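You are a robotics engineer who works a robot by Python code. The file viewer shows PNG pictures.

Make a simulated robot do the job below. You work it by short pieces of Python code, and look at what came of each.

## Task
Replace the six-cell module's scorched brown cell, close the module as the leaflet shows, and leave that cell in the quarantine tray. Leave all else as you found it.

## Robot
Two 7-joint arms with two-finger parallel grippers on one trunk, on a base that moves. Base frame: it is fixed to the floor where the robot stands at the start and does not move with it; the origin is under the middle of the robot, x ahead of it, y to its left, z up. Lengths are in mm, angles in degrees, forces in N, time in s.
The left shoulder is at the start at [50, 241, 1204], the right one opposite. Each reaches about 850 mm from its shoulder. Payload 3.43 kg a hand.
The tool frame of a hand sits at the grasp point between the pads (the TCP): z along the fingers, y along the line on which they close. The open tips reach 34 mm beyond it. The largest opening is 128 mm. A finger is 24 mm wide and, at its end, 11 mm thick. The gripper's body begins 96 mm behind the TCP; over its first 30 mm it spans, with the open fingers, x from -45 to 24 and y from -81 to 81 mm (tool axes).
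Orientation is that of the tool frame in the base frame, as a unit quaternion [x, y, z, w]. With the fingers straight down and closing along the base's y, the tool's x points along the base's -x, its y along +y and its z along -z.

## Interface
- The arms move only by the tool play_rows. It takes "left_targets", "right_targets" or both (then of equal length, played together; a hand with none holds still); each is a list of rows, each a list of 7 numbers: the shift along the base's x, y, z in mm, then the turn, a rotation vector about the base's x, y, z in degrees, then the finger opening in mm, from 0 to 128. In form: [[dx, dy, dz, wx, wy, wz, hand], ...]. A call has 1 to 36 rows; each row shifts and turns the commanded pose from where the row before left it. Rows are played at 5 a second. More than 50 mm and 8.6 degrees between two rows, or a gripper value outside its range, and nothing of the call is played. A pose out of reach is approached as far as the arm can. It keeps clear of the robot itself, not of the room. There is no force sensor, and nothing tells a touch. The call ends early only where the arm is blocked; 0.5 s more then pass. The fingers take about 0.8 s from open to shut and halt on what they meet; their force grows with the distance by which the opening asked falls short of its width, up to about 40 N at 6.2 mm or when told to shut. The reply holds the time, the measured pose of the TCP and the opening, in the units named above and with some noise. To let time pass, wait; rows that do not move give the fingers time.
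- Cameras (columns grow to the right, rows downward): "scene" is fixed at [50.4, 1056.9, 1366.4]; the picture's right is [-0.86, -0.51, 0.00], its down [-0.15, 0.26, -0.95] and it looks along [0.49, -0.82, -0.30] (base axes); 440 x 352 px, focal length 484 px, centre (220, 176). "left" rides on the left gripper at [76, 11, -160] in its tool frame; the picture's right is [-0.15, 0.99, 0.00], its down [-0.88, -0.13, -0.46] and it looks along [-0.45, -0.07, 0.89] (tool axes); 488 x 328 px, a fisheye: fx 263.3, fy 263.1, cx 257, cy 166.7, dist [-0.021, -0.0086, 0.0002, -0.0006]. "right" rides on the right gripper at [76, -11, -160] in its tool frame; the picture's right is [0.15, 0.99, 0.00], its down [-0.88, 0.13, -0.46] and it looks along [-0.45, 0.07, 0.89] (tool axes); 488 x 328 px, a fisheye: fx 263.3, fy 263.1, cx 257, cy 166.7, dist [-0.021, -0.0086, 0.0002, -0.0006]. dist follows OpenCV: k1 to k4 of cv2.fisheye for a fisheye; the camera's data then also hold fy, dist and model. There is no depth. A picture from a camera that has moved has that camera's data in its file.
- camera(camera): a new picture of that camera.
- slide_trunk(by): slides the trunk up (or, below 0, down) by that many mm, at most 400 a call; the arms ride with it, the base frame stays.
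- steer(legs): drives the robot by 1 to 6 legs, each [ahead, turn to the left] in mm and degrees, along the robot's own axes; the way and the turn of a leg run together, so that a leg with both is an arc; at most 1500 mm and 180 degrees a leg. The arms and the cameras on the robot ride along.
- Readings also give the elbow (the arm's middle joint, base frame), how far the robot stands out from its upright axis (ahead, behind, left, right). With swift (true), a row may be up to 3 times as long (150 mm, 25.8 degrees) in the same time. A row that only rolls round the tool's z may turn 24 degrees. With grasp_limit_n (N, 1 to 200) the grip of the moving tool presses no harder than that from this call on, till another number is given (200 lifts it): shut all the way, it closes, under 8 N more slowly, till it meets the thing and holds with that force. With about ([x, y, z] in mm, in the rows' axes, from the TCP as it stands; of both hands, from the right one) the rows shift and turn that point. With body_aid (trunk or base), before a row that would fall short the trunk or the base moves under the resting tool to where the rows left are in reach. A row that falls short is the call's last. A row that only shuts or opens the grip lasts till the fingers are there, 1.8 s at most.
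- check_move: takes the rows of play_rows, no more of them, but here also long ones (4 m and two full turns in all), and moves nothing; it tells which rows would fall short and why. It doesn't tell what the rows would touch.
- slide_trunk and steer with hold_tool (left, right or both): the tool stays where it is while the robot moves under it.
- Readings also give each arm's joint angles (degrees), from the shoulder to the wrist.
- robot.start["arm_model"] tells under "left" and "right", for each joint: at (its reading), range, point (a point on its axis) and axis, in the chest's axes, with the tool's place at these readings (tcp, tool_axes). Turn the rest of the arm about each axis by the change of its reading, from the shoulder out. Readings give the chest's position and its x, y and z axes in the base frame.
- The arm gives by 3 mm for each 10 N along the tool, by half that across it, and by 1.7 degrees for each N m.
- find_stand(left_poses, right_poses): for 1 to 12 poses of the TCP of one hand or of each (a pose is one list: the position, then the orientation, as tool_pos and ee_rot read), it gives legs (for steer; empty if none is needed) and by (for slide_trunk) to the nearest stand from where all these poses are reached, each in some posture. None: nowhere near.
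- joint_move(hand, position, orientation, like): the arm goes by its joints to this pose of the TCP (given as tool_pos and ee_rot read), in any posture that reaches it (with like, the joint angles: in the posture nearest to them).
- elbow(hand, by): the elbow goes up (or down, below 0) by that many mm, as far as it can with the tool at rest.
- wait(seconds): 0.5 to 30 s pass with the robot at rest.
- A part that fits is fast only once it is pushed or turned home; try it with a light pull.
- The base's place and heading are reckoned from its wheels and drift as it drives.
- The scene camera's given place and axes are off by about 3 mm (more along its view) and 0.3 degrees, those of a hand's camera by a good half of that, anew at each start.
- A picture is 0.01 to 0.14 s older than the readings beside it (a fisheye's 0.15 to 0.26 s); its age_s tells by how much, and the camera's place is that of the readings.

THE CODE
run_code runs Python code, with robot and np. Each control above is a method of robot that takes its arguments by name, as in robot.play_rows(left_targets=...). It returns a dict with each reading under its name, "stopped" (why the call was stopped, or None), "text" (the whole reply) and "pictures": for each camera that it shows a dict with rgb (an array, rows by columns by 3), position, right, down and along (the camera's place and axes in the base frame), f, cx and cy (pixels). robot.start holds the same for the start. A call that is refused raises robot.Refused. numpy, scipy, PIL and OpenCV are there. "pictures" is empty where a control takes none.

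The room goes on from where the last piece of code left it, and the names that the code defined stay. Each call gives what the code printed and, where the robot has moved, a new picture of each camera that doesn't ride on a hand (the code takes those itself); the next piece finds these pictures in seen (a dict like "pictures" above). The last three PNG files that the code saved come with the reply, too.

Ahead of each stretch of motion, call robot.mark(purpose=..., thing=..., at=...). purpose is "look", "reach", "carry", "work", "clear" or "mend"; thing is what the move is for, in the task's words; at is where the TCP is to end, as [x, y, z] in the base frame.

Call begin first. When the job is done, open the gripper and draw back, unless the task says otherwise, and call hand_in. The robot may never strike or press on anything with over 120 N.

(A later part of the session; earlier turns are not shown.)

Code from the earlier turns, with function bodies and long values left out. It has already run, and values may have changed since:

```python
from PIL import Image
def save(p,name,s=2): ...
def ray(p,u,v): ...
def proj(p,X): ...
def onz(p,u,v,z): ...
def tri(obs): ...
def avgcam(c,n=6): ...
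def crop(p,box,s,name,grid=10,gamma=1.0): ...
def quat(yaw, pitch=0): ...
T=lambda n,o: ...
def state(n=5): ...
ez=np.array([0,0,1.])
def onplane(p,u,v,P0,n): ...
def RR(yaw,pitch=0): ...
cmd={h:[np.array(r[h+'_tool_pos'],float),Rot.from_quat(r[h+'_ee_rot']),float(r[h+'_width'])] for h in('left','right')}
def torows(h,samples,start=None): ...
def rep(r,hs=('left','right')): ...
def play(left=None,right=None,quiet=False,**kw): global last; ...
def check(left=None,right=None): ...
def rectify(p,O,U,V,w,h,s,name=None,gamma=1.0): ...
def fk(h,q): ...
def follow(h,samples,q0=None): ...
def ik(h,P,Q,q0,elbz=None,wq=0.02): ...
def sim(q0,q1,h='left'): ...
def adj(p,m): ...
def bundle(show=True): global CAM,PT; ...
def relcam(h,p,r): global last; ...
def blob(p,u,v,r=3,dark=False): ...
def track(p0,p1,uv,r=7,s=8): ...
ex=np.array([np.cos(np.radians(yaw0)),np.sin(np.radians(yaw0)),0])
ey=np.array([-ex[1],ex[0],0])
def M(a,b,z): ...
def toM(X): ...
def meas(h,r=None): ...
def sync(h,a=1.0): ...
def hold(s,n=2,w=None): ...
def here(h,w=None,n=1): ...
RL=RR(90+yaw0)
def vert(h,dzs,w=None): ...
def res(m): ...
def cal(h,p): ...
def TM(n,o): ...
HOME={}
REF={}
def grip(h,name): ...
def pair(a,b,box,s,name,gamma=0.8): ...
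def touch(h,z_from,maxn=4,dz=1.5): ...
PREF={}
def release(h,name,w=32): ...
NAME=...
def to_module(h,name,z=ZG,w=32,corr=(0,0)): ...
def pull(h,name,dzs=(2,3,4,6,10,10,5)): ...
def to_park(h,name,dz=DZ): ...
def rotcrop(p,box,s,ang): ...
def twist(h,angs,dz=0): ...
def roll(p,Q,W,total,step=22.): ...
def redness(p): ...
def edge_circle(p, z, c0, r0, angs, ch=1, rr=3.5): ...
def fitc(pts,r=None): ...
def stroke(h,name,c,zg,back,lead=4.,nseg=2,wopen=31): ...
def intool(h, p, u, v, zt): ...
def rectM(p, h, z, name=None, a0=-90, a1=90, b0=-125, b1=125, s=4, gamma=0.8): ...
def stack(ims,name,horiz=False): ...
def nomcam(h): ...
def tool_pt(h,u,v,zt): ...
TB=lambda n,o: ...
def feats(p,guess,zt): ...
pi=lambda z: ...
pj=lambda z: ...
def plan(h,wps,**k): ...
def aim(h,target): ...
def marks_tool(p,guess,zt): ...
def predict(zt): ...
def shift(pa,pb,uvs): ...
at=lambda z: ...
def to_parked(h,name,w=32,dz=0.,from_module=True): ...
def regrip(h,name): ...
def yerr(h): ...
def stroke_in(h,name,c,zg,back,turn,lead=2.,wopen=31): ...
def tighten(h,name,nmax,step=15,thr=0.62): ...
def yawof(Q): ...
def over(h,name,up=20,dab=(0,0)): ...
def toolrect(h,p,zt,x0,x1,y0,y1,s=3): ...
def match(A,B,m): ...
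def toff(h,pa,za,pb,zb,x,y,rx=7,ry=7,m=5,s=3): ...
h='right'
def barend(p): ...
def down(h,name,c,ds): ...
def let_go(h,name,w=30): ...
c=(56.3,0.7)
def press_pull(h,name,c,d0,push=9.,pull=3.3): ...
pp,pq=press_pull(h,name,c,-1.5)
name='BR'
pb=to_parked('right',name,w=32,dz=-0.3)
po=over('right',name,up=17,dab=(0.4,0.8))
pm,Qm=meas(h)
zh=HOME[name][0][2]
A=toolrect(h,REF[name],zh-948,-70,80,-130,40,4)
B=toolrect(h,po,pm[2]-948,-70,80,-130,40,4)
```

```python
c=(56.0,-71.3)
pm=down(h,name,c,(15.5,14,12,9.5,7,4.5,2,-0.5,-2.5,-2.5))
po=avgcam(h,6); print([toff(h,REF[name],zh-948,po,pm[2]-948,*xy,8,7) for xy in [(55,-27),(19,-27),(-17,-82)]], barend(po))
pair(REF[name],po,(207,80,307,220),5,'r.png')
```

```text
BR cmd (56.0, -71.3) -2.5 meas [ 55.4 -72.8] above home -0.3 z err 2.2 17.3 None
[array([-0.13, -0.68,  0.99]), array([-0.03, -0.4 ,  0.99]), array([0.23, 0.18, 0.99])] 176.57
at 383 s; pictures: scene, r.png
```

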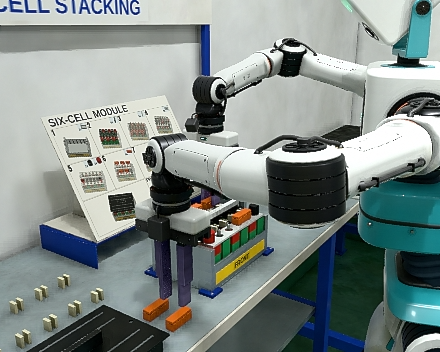

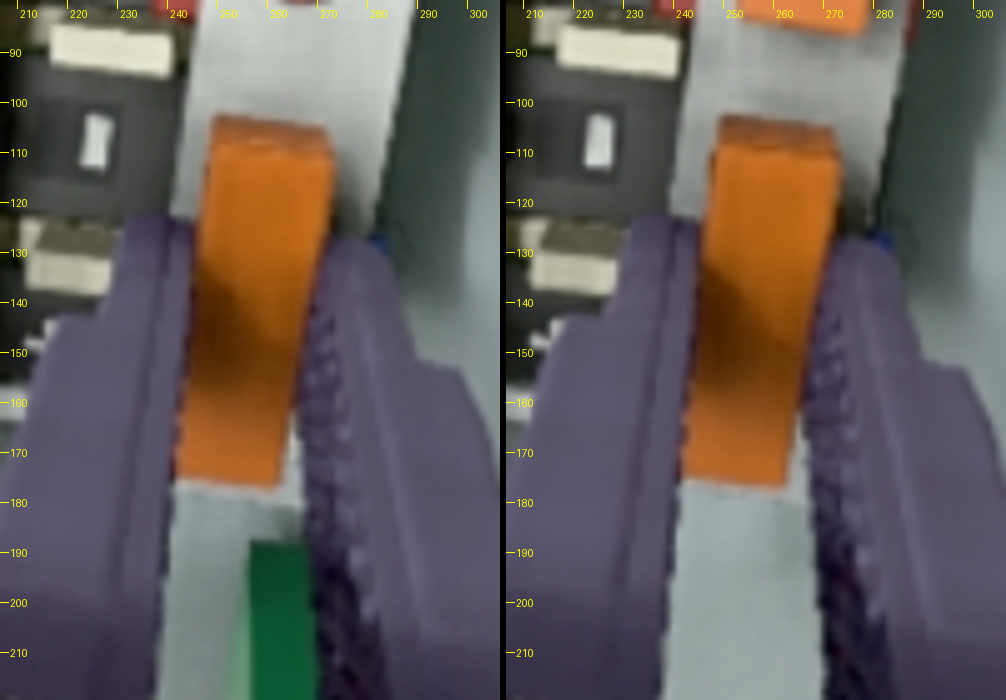

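```python
c=(55.9,-71.6)
pp,pq=press_pull(h,name,c,-0.5)
print(barend(pp),barend(pq))
crop(pq,(0,0,488,328),2,'r.png',grid=40,gamma=.8)
```

```text
BR cmd (55.9, -71.6) -9.5 meas [ 55.8 -73. ] above home 0.0 z err 9.5 17.3 None
BR cmd (55.9, -71.6) 3.34853321825567 meas [ 55.5 -73.1] above home -0.1 z err -3.5 17.3 None
176.57 176.57
at 385 s; pictures: scene, r.png
```

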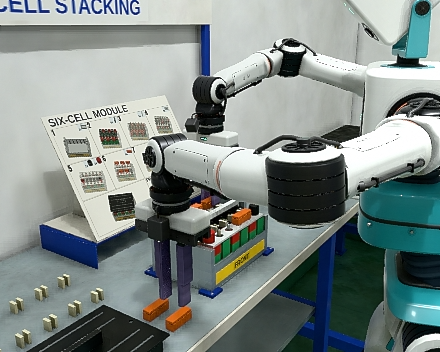

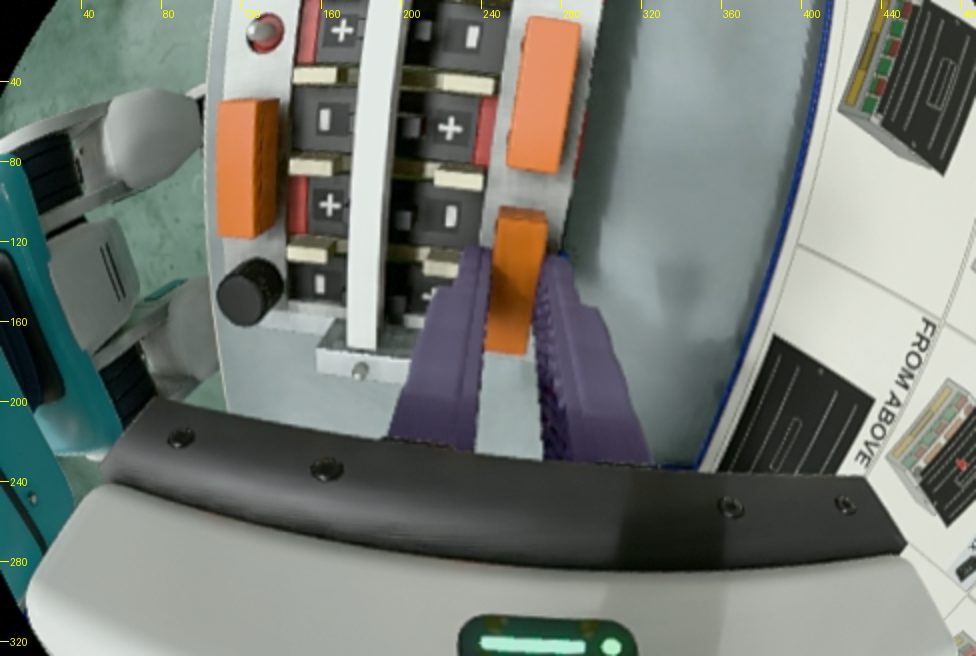

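```python
h='right'
p,Q,W=cmd[h]; pm=meas(h)[0]; p1=np.array([p[0],p[1],pm[2]+0.5])
goal=M(-50,-290,1050)
robot.mark(purpose='clear',thing=NAME['BR'],at=goal.round().tolist())
s=[(p1,Q,0),(p1,Q,30),(p1,Q,30),(p1+ez*8,Q,30)]+plan(h,[(p1+ez*34,None,30),(M(30,-150,1042),),(goal,)],step=40,rstep=8,start=(p1+ez*8,Q,30))
r=play(right=s)
h='left'; name='FL'
pb=to_parked('left',name,w=32,dz=0.,from_module=False)
pair(PREF[name],pb,(207,80,307,220),5,'l.png')
Rz=avgcam('right',4); crop(Rz,(0,0,488,328),2,'r.png',grid=40,gamma=.8)
```

```text
right pos [514.3, -75.9, 1050.0] err [0.2 1.4 0. ] rot err [-0.  -0.2 -0.3] w 30.2 j [124, 50, -108, 132, -69, 83, 5]
t 388.6 stopped None chest z 1203.1
FL at [-84.9 230.1 893.8] parked [-85.2 230.4 890.8] None
at 391 s; pictures: scene, l.png, r.png
```

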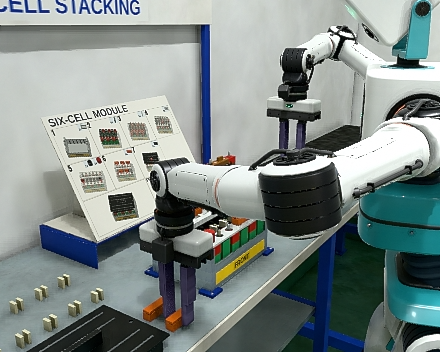

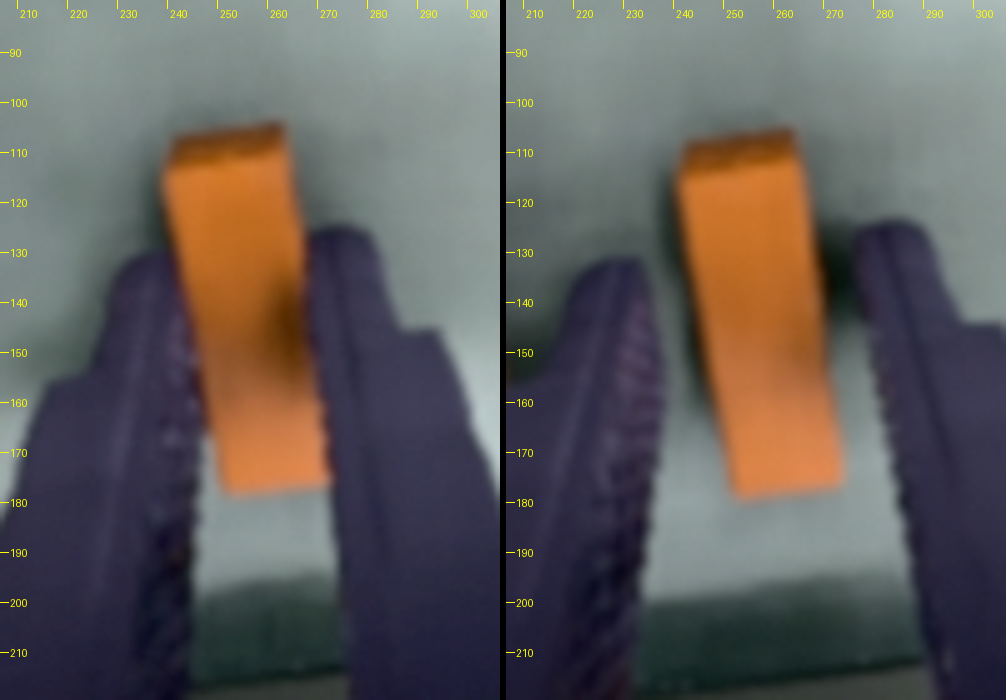

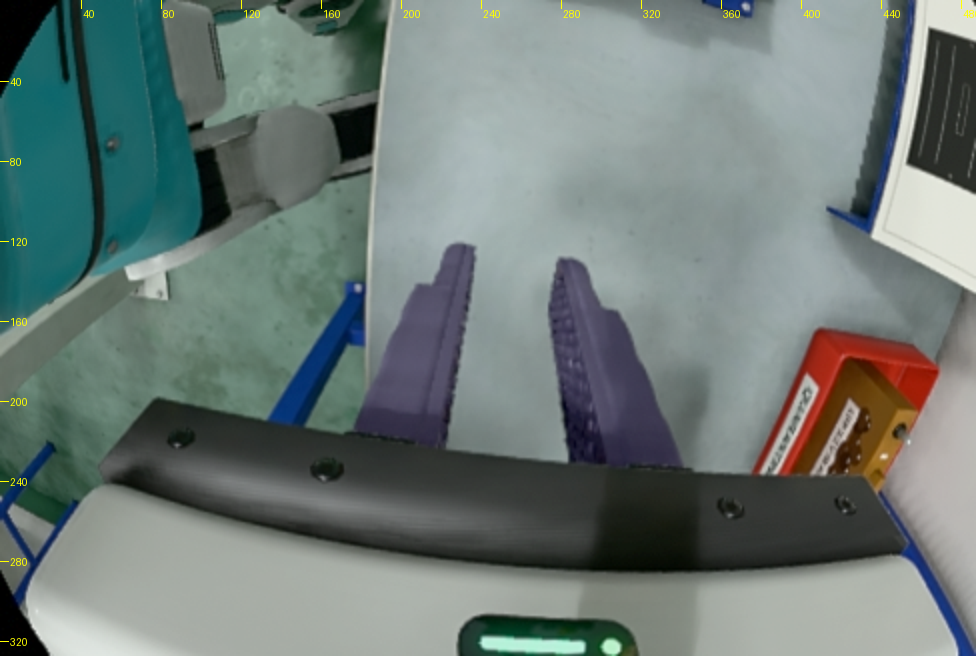

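```python
def barend(p,h='left'):
    a=p['rgb'].astype(float); o=(a[...,0]-a[...,2])
    col=o[150:200,256:266].mean(1) if h=='left' else o[150:200,247:257].mean(1)
    top=np.median(col[16:23]); i=20+np.argmax(col[20:]<top*0.5) ; v=150+i-1+(col[i-1]-top*.5)/(col[i-1]-col[i])
    return round(v,2)
h='left'
p,Q,W=cmd[h]; r=play(left=[(p-ez*1.2,Q,0)]*3,quiet=True); g=meas(h); print(r['left_width'],toM(g[0]))
po=over('left',name,up=20,dab=(-1.0,0.5))
pm,Qm=meas(h); zh=HOME[name][0][2]
A=toolrect(h,REF[name],zh-948,-70,80,-130,40,4); B=toolrect(h,po,pm[2]-948,-70,80,-130,40,4)
Image.fromarray(np.hstack([A,B])).save('l.png')
print(barend(REF[name]),barend(PREF[name]),barend(po))
for xy in [(55,-27),(19,-27),(55,-82),(-17,-82)]: print(xy,toff(h,REF[name],zh-948,po,pm[2]-948,*xy,8,7))
```

```text
17.0 [-84.3 229.4 892.3]
[[-85.0, 231.0, 908.0], [-84.0, 229.0, 943.0], [-79.0, 222.0, 978.0], [-73.0, 209.0, 1005.0], [-64.0, 179.0, 1028.0], [-60.0, 147.0, 1033.0], [-58.0, 110.0, 1033.0], [-56.0, 74.0, 1033.0], [-54.0, 44.0, 1029.0], [-55.0, 37.0, 1013.0]]
FL over [ -53.3   35.  1015.1] home [-53.6  36.5 992.8] None
178.51 177.66 45.75
(55, -27) [-1.79  0.93  0.99]
(19, -27) [-2.14  1.58  0.97]
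(55, -82) [-1.76  0.6   0.99]
(-17, -82) [-2.11  0.6   1.  ]
at 394 s; pictures: scene, l.png
```

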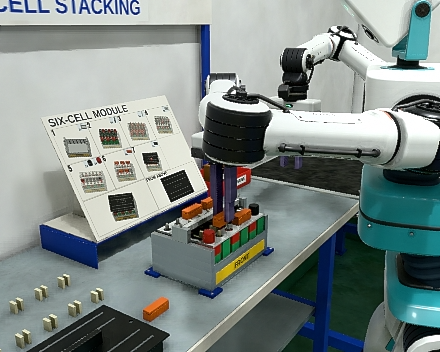

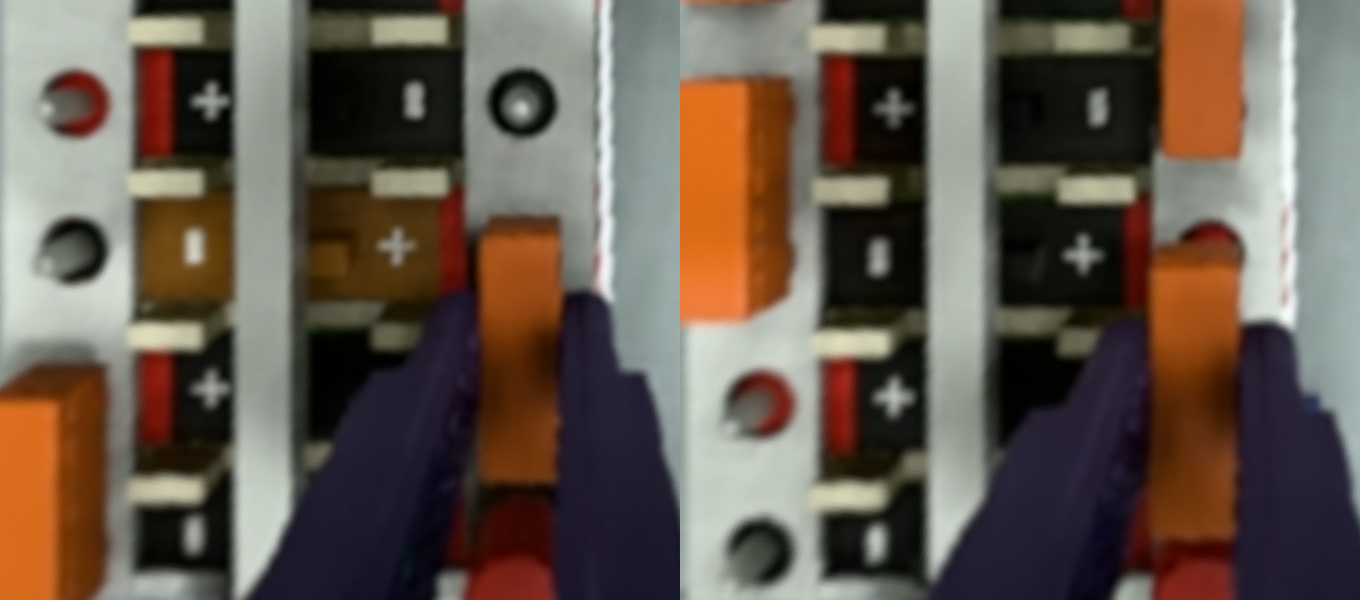

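```python
def barendG(p):
    col=p['rgb'].astype(float)[150:200,256:266,1].mean(1); top=np.median(col[20:24]); bot=col[31:34].mean(); t=(top+bot)/2
    i=22+np.argmax(col[22:]<t); return round(150+i-1+(col[i-1]-t)/(col[i-1]-col[i]),2)
print(barendG(REF[name]),barendG(po), cmd[h][1].as_matrix().round(2))
pair(REF[name],po,(227,95,287,190),8,'l.png')
```

```text
178.26 179.76 [[-0.06 -1.    0.  ]
 [-1.    0.06  0.  ]
 [-0.    0.   -1.  ]]
at 394 s; pictures: l.png
```

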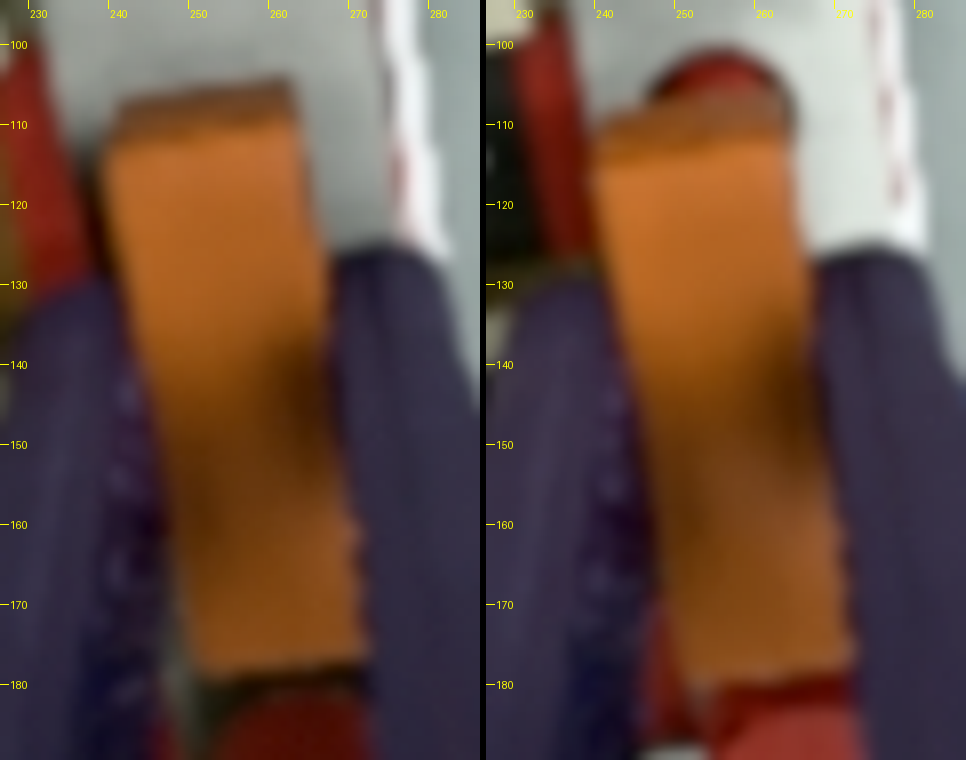

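```python
for nm,zt,pts in [('REF',zh-973.3,[(251.8,110.6),(261.5,178.26)]),('now',19.9,[(252.2,113.7),(261.7,179.76)]),('now',21.5,[(252.2,113.7),(261.7,179.76)])]:
    T=np.array([tool_pt(h,u,v,zt) for u,v in pts]); print(nm,T.round(2),T.mean(0).round(2),np.linalg.norm(T[0]-T[1]).round(2))
print(tool_pt(h,256.0,109.9,pm[2]-952.3))
A=toolrect(h,REF[name],zh-952.3,-70,80,-130,40,4); B=toolrect(h,po,pm[2]-952.3,-70,80,-130,40,4)
Image.fromarray(np.hstack([A,B])).save('l.png')
```

```text
REF [[ 28.51   1.73  19.46]
 [-26.55   0.79  19.46]] [ 0.98  1.26 19.46] 55.07
now [[ 26.09   1.63  19.9 ]
 [-28.18   0.73  19.9 ]] [-1.05  1.18 19.9 ] 54.28
now [[ 25.65   1.54  21.5 ]
 [-29.1    0.62  21.5 ]] [-1.73  1.08 21.5 ] 54.76
[17.28485136  2.83521913 62.81990016]
at 394 s; pictures: l.png
```

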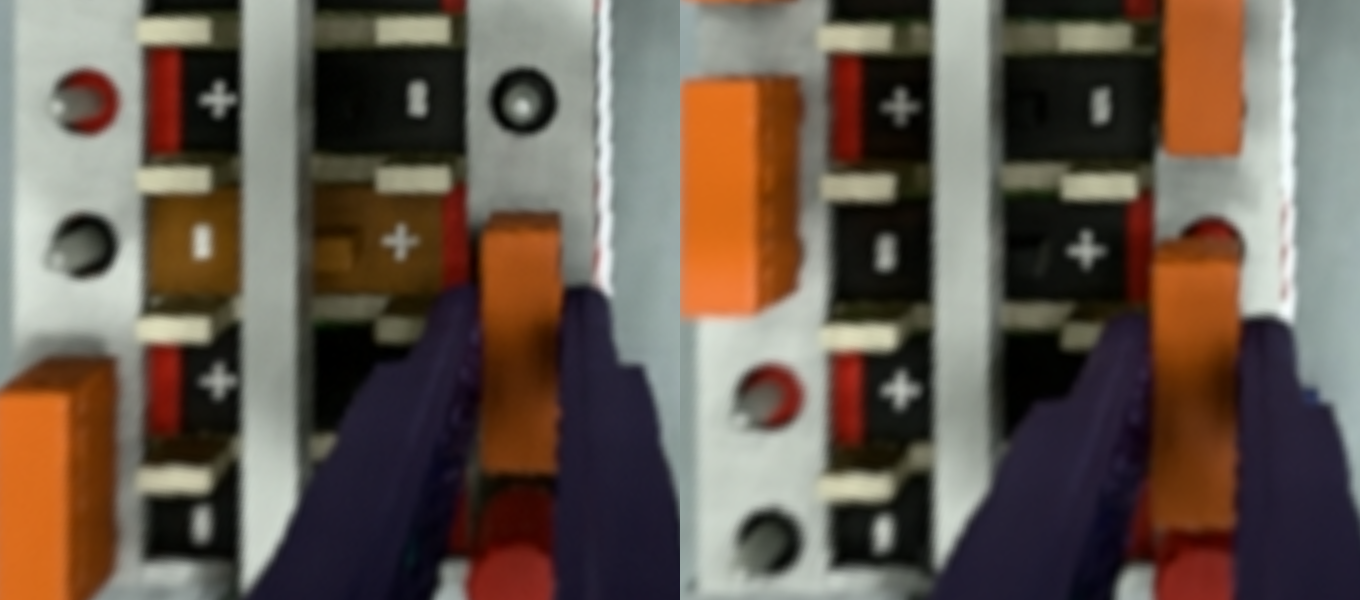

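```python
c=(-55.7,36.3)
pm=down(h,name,c,(18,16,14,14,14))
po=avgcam(h,6)
for xy in [(55,-27),(19,-27),(55,-82),(-17,-82)]: print(xy,toff(h,REF[name],zh-948,po,pm[2]-948,*xy,8,7))
```

```text
FL cmd (-55.7, 36.3) 14 meas [-54.3  35.5] above home 14.6 z err 0.6 16.9 None
(55, -27) [-1.39 -0.93  1.  ]
(19, -27) [-1.84 -0.22  0.99]
(55, -82) [-1.57 -1.18  0.99]
(-17, -82) [-1.63 -1.15  1.  ]
at 395 s; pictures: scene
```

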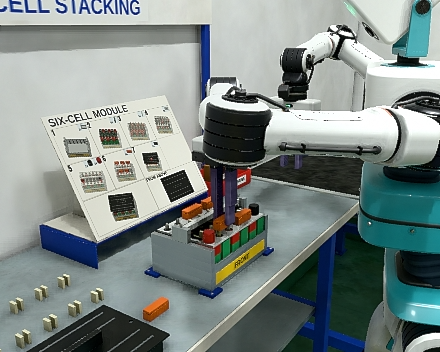

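```python
c=(-55.3,35.8)
pm=down(h,name,c,(12,9.5,7,4.5,2,0,-2,-2))
po=avgcam(h,6); print([toff(h,REF[name],zh-948,po,pm[2]-948,*xy,8,7) for xy in [(55,-27),(19,-27),(-17,-82)]], barendG(po))
pair(REF[name],po,(207,80,307,220),5,'l.png')
```

```text
FL cmd (-55.3, 35.8) -2 meas [-53.3  35.2] above home 0.1 z err 2.1 16.9 None
[array([-1.56,  0.39,  1.  ]), array([-1.78,  1.16,  0.97]), array([-1.46,  0.34,  1.  ])] 179.73
at 397 s; pictures: scene, l.png
```

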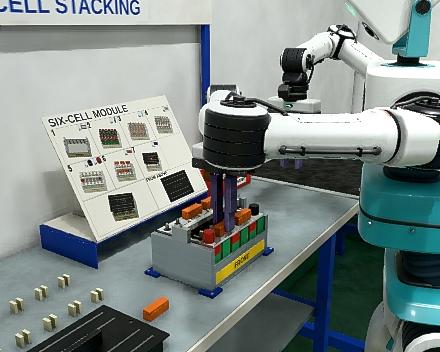

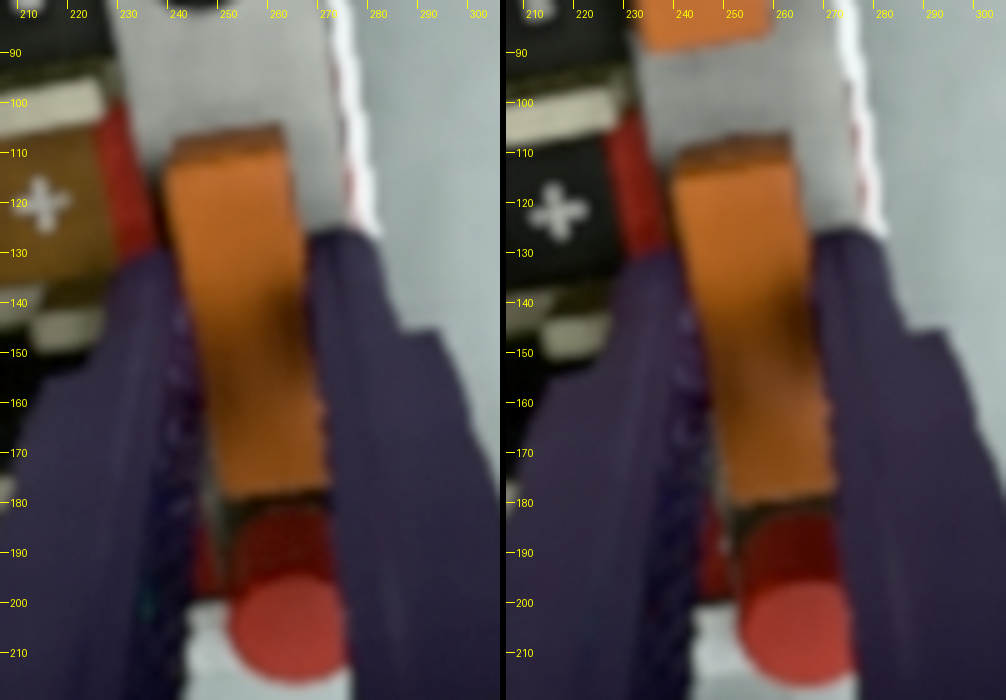

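```python
c=(-55.0,35.9)
pp,pq=press_pull(h,name,c,0.0)
print(barendG(pp),barendG(pq))
pair(pp,pq,(207,80,307,220),5,'l.png')
```

```text
FL cmd (-55.0, 35.9) -9.0 meas [-53.7  35. ] above home 0.7 z err 9.7 16.9 None
FL cmd (-55.0, 35.9) 3.9827544316607826 meas [-54.7  34.7] above home 4.5 z err 0.5 16.9 None
179.58 179.69
at 399 s; pictures: scene, l.png
```

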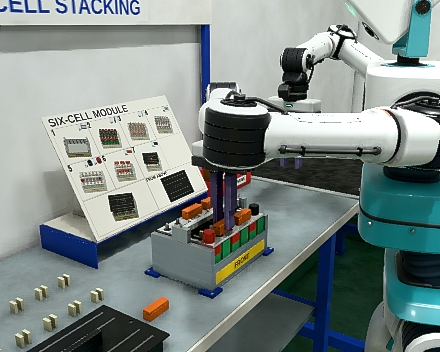

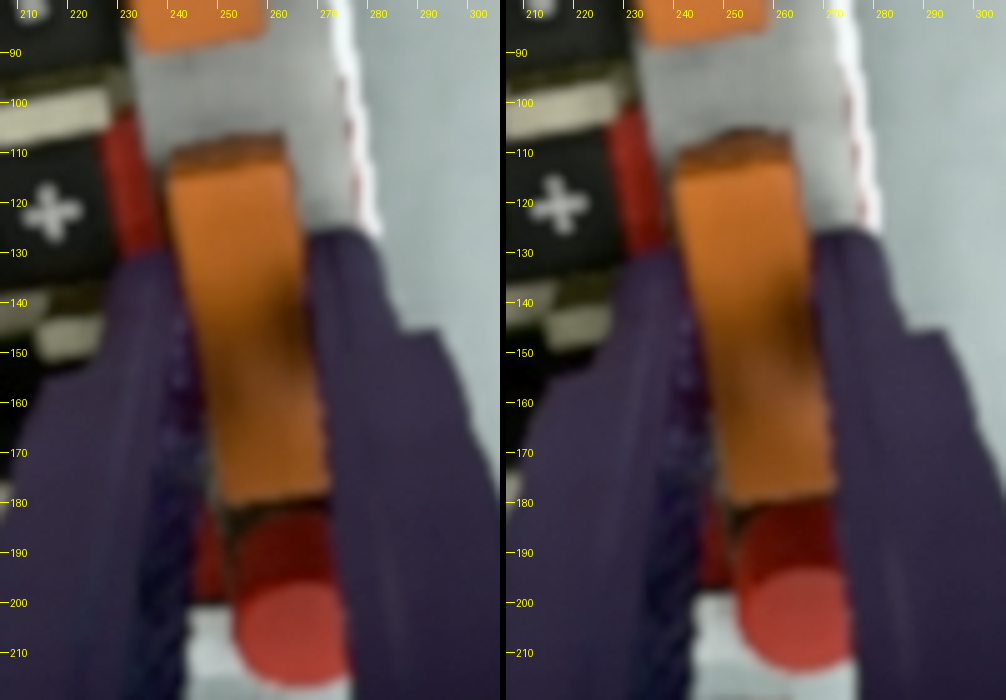

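```python
print('rot vs home',(meas(h)[1]*HOME[name][1].inv()).as_rotvec(degrees=True).round(2),'home vs nominal',(HOME[name][1]*RL.inv()).as_rotvec(degrees=True).round(2))
robot.mark(purpose='mend',thing=NAME[name],at=(HOME[name][0]+ez*19).round().tolist())
pm=down(h,name,c,(9,15,19,19,19))
po=avgcam(h,8)
for xy in [(55,-27),(19,-27),(55,-82),(-17,-82)]: print(xy,toff(h,REF[name],zh-948,po,pm[2]-948,*xy,8,7))
pair(REF[name],po,(227,95,287,190),8,'l.png')
S=avgcam('scene',8); crop(S,(190,180,270,250),10,'s.png')
```

```text
rot vs home [0.15 0.57 0.06] home vs nominal [-0.38 -0.35 -0.15]
FL cmd (-55.0, 35.9) 19 meas [-53.8  33.8] above home 20.1 z err 1.1 16.9 None
(55, -27) [-2.29  0.3   1.  ]
(19, -27) [-2.82  1.11  0.98]
(55, -82) [-2.41 -0.04  1.  ]
(-17, -82) [-2.84 -0.09  0.99]
at 400 s; pictures: scene, l.png, s.png
```

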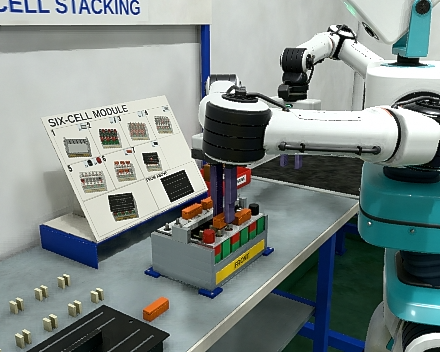

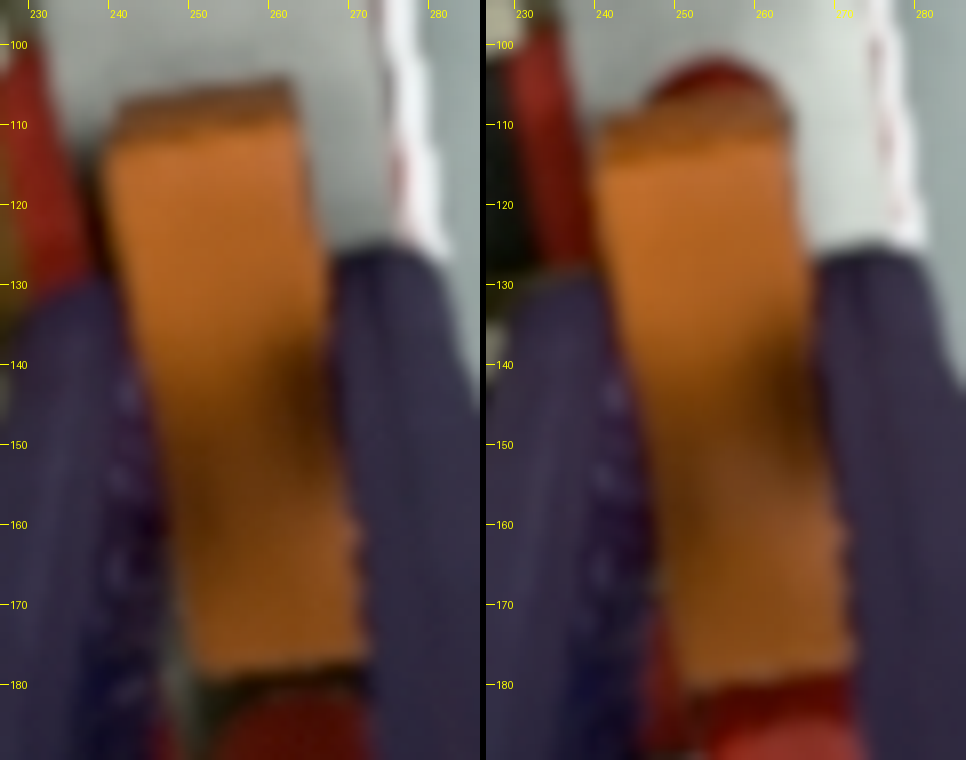

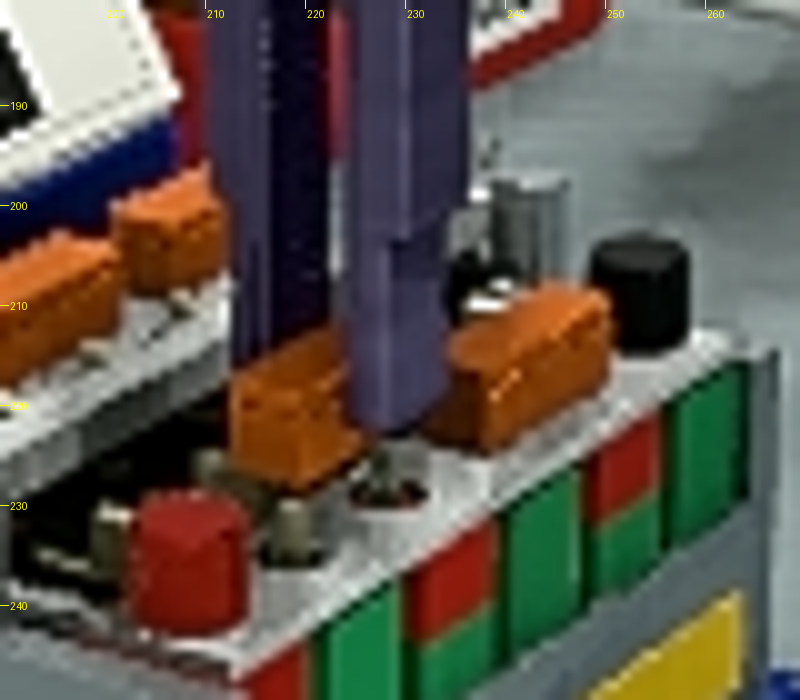

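```python
c=(-55.5,35.9)
robot.mark(purpose='work',thing=NAME[name],at=HOME[name][0].round().tolist())
pm=down(h,name,c,(16,13,10.5,8,5,2,-1,-5,-8.5,-11,-11)); d1=pm[2]-zh
pp=avgcam(h,6); print([toff(h,REF[name],zh-948,pp,pm[2]-948,*xy,8,7) for xy in [(55,-27),(19,-27),(-17,-82)]], barendG(pp))
pm=down(h,name,c,(d1-6,d1-1.5,d1+.7,d1+1.9,d1+1.9))
pq=avgcam(h,6); print([toff(h,REF[name],zh-948,pq,pm[2]-948,*xy,8,7) for xy in [(55,-27),(19,-27),(-17,-82)]], barendG(pq))
print(shift(pp,pq,[(215,122),(264,204)]))
pair(pp,pq,(207,80,307,220),5,'l.png')
```

```text
FL cmd (-55.5, 35.9) -11 meas [-54.4  35. ] above home 1.2 z err 12.2 16.9 None
[array([-1.72,  0.17,  0.99]), array([-2.22,  0.89,  0.97]), array([-2.17, -0.29,  0.99])] 179.61
FL cmd (-55.5, 35.9) 3.113765088493119 meas [-54.6  34.9] above home 0.9 z err -2.2 16.9 None
[array([-1.69,  0.21,  1.  ]), array([-2.14,  0.93,  0.97]), array([-2.08, -0.23,  0.99])] 179.56
[[-0.06, 0.03], [-0.7, -0.21]]
at 403 s; pictures: scene, l.png
```

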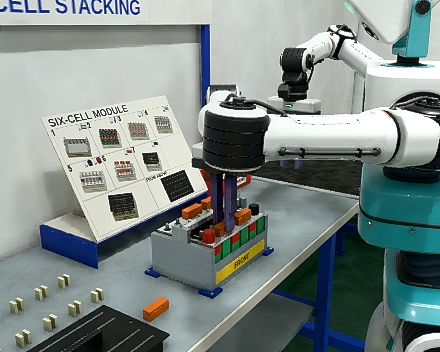

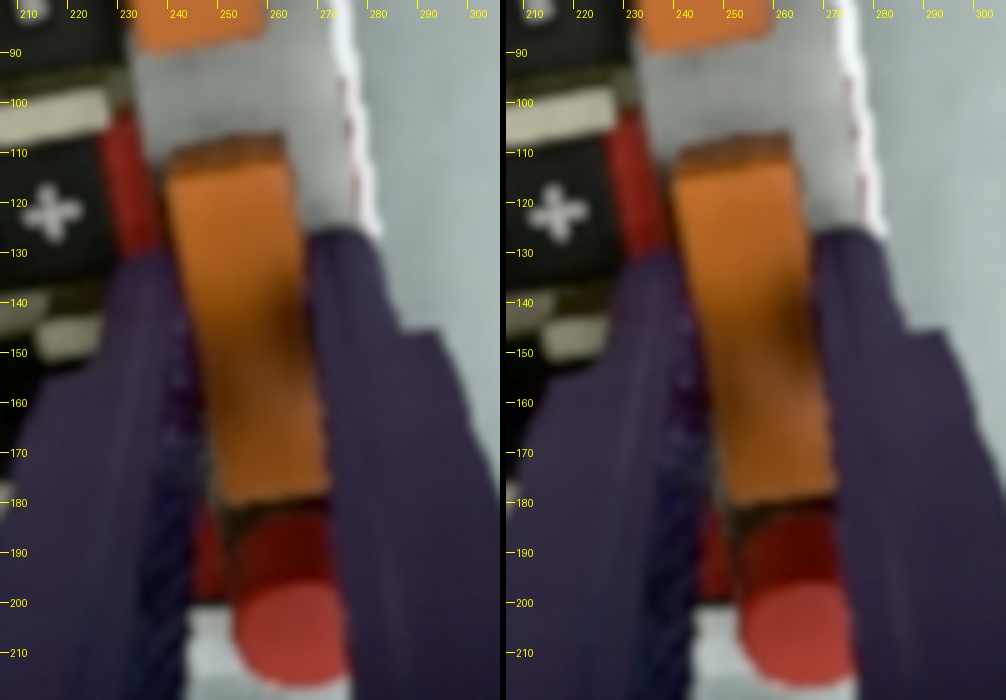

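```python
def let_go(h,name,w=30):
    p,Q,W=cmd[h]; pm=meas(h)[0]; p1=np.array([p[0],p[1],pm[2]-0.8])
    robot.mark(purpose='clear',thing=NAME[name],at=(p1+ez*32).round().tolist())
    play(**{h:[(p1,Q,0),(p1,Q,w),(p1,Q,w),(p1,Q,w),(p1+ez*8,Q,w)]},quiet=True)
let_go('left','FL')
name='BL'
pb=to_parked('left',name,w=32,dz=-1.2)
print(barendG(PREF[name]),barendG(pb),barendG(REF[name]),barend(PREF[name]),barend(pb),barend(REF[name]))
pair(PREF[name],pb,(207,80,307,220),5,'l.png')
```

```text
BL at [-29.9 229.8 892.1] parked [-30.4 231.1 891.6] None
179.25 181.2 201.81 177.17 178.27 176.35
at 409 s; pictures: scene, l.png
```

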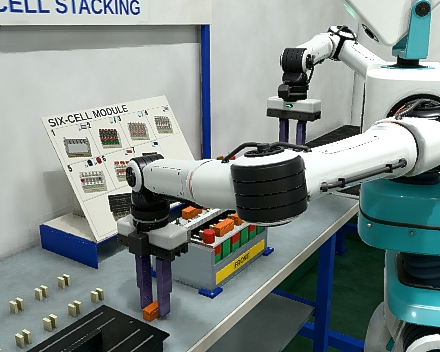

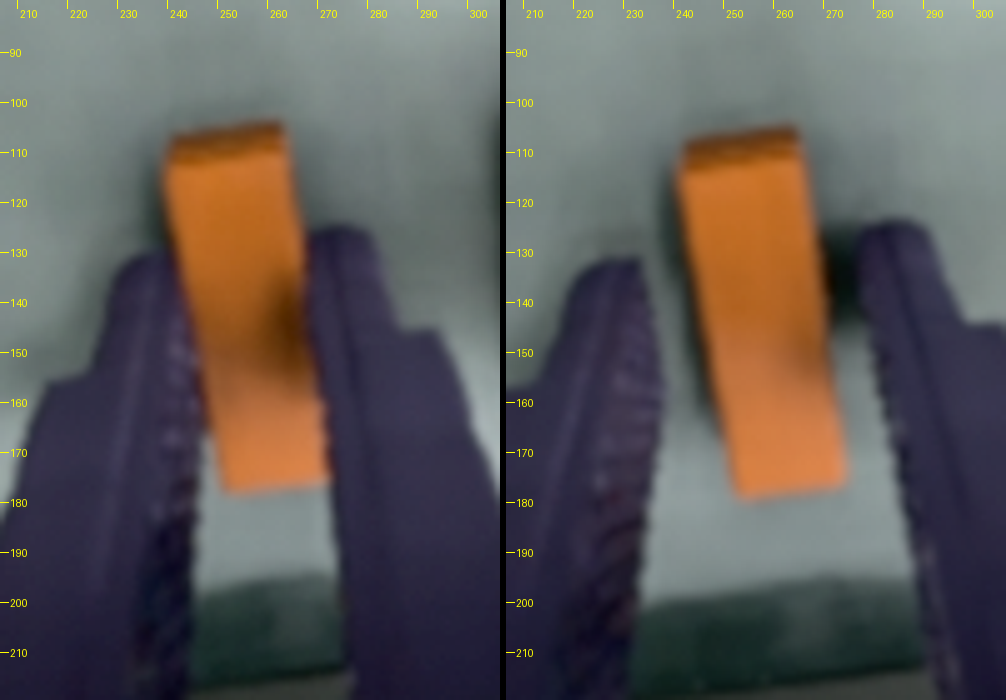

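```python
p,Q,W=cmd[h]; r=play(left=[(p+ey*1.3-ex*0.6,Q,0)]*3,quiet=True); g=meas(h); print(r['left_width'],toM(g[0]))
po=over('left',name,up=18,dab=(-1.5,0.3))
pm,Qm=meas(h); zh=HOME[name][0][2]
A=toolrect(h,REF[name],zh-948,-70,80,-40,130,4); B=toolrect(h,po,pm[2]-948,-70,80,-40,130,4)
Image.fromarray(np.hstack([A,B])).save('l.png')
print(barend(REF[name]),barend(PREF[name]),barend(po))
for xy in [(55,29),(19,29),(19,84),(-17,84)]: print(xy,toff(h,REF[name],zh-948,po,pm[2]-948,*xy,8,7))
pair(REF[name],po,(227,95,287,190),8,'l2.png')
```

```text
17.2 [-30.3 231.6 891.3]
[[-30.0, 233.0, 908.0], [-28.0, 232.0, 940.0], [-18.0, 226.0, 973.0], [-5.0, 217.0, 997.0], [14.0, 197.0, 1018.0], [32.0, 170.0, 1031.0], [43.0, 141.0, 1033.0], [52.0, 106.0, 1033.0], [55.0, 79.0, 1027.0], [55.0, 74.0, 1011.0]]
BL over [  54.3   72.3 1011.5] home [ 56.2  73.3 992.6] None
176.35 177.17 176.0
(55, 29) [-0.95 -0.13  0.99]
(19, 29) [-0.52 -0.76  0.99]
(19, 84) [-0.56 -0.25  0.99]
(-17, 84) [-0.7  -0.48  0.95]
at 412 s; pictures: scene, l.png, l2.png
```

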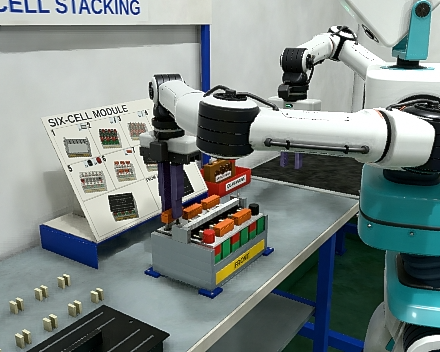

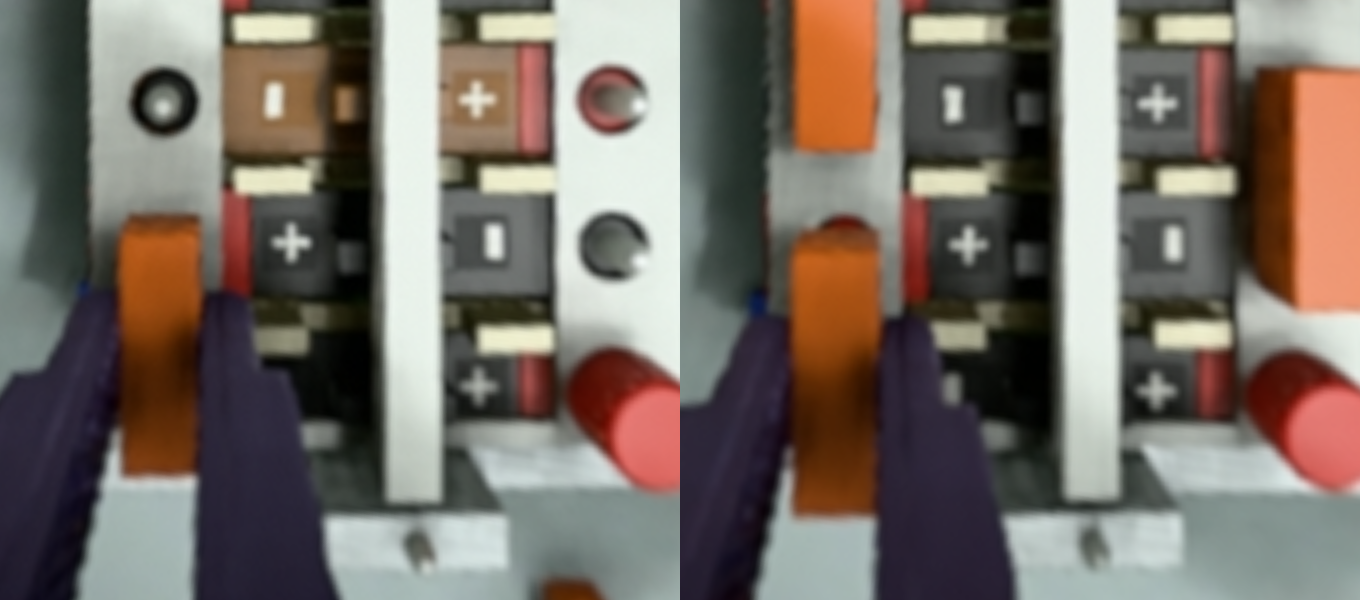

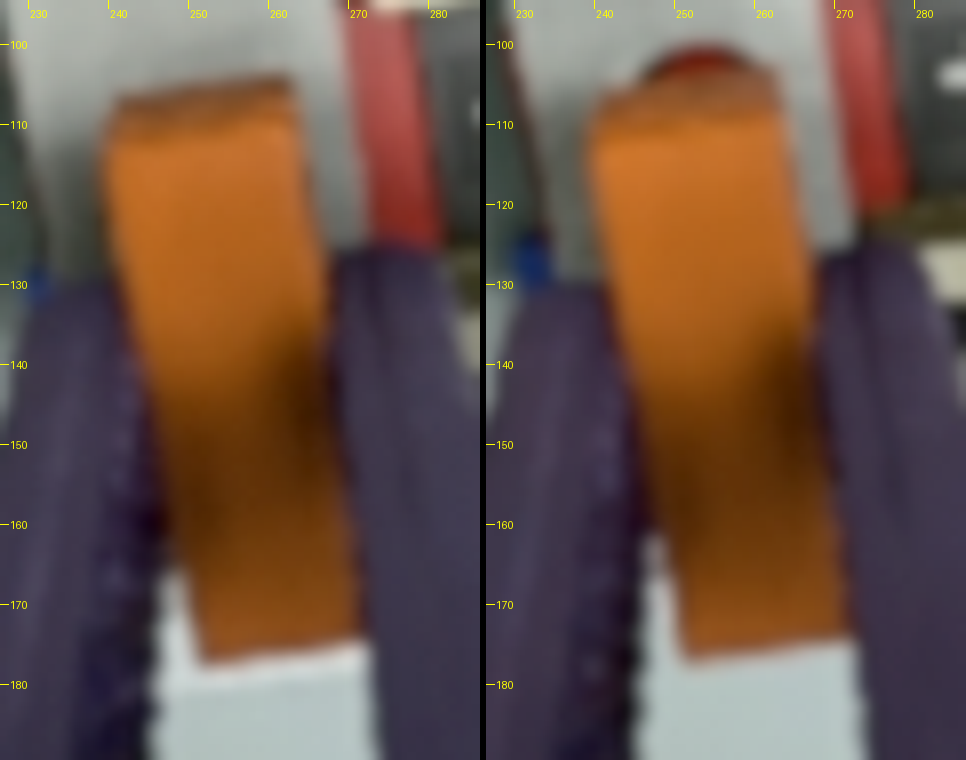

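```python
c=(54.7,74.4)
pm=down(h,name,c,(16,14,12,9.5,7,4.5,2,-0.5,-3,-3))
po=avgcam(h,6); print([toff(h,REF[name],zh-948,po,pm[2]-948,*xy,8,7) for xy in [(55,29),(19,29),(19,84)]], barend(po))
pair(REF[name],po,(207,80,307,220),5,'l.png')
```

```text
BL cmd (54.7, 74.4) -3 meas [55.3 73. ] above home 0.7 z err 3.7 17.2 None
[array([-0.76,  0.72,  0.99]), array([-0.19,  0.15,  0.99]), array([-0.31,  0.41,  1.  ])] 175.92
at 414 s; pictures: scene, l.png
```

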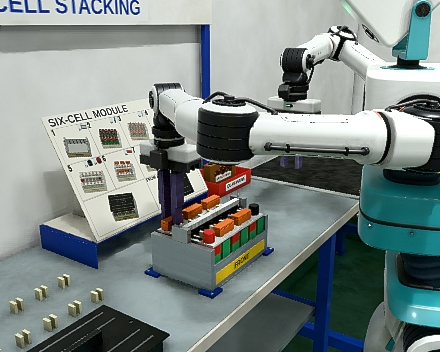

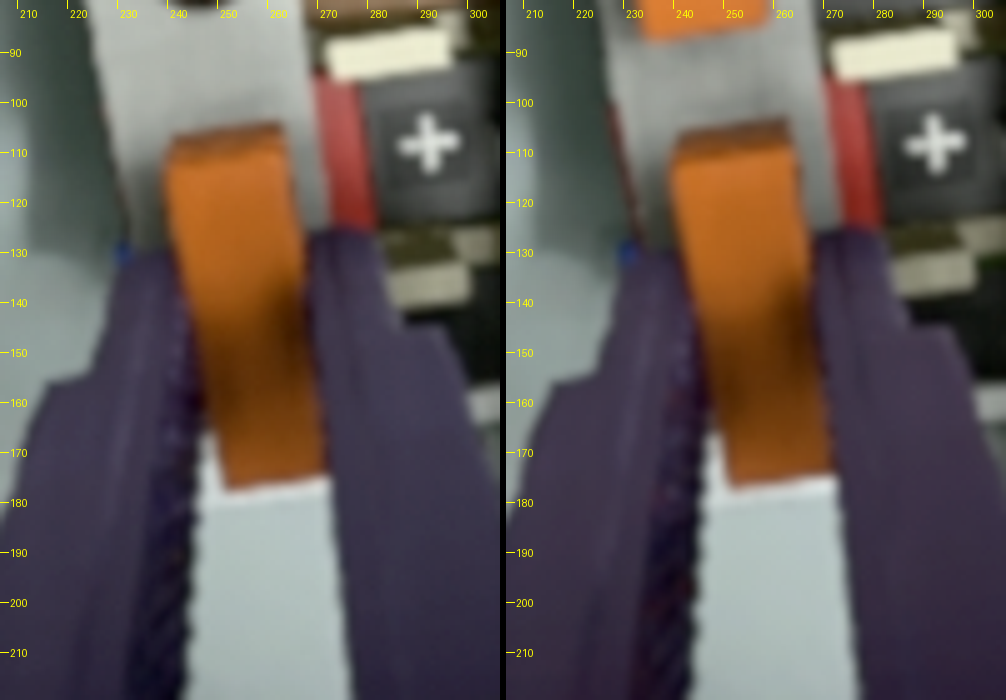

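```python
pp,pq=press_pull(h,name,c,-0.5,push=10.5,pull=1.9)
print(barend(pp),barend(pq),shift(pp,pq,[(292,108)]))
crop(pq,(0,0,488,328),2,'l.png',grid=40,gamma=.8)
```

```text
BL cmd (54.7, 74.4) -11.0 meas [55.5 74.2] above home 0.5 z err 11.5 17.2 None
BL cmd (54.7, 74.4) 2.411045648670006 meas [56.  72.9] above home 2.9 z err 0.5 17.2 None
175.86 175.84 [[-0.8, -1.15]]
at 417 s; pictures: scene, l.png
```

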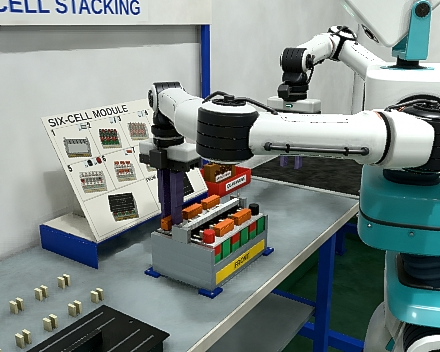

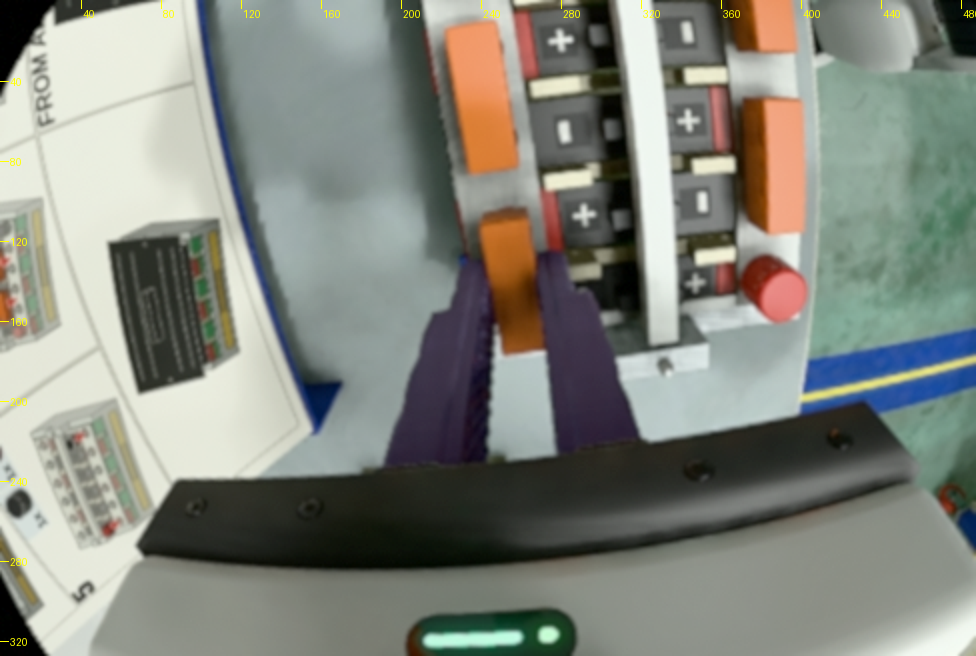

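```python
robot.mark(purpose='mend',thing=NAME[name],at=(HOME[name][0]+ez*18).round().tolist())
pm=down(h,name,c,(8,14,18,18,18))
po=avgcam(h,6); off=[toff(h,REF[name],zh-948,po,pm[2]-948,*xy,8,7) for xy in [(55,29),(19,29),(19,84)]]; print(off,barend(po))
```

```text
BL cmd (54.7, 74.4) 18 meas [55.8 73.3] above home 19.1 z err 1.1 17.2 None
[array([-0.75,  0.34,  1.  ]), array([-0.02, -0.27,  0.99]), array([-0.05,  0.01,  0.99])] 176.0
at 418 s; pictures: scene
```

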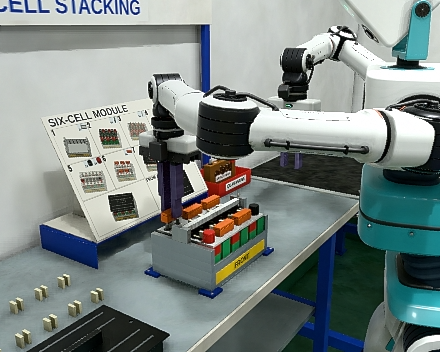

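```python
c=(54.6,74.6)
robot.mark(purpose='work',thing=NAME[name],at=HOME[name][0].round().tolist())
pm=down(h,name,c,(15.5,13,10.5,8,5,2,-1,-5,-9,-12,-12)); d1=pm[2]-zh
pp=avgcam(h,6); print([toff(h,REF[name],zh-948,pp,pm[2]-948,*xy,8,7) for xy in [(55,29),(19,29),(19,84)]], barend(pp))
pm=down(h,name,c,(d1-6,d1-1.5,d1+.7,d1+1.9,d1+1.9))
pq=avgcam(h,6); print(barend(pq),shift(pp,pq,[(292,108)]))
pair(pp,pq,(207,80,307,220),5,'l.png')
```

```text
BL cmd (54.6, 74.6) -12 meas [56.1 73. ] above home 0.4 z err 12.4 17.2 None
[array([-0.75,  0.7 ,  0.99]), array([-0.12,  0.13,  1.  ]), array([-0.22,  0.28,  1.  ])] 175.84
BL cmd (54.6, 74.6) 2.3232160914161795 meas [54.4 73.6] above home 2.7 z err 0.4 17.2 None
175.82 [[-0.8, -1.05]]
at 421 s; pictures: scene, l.png
```

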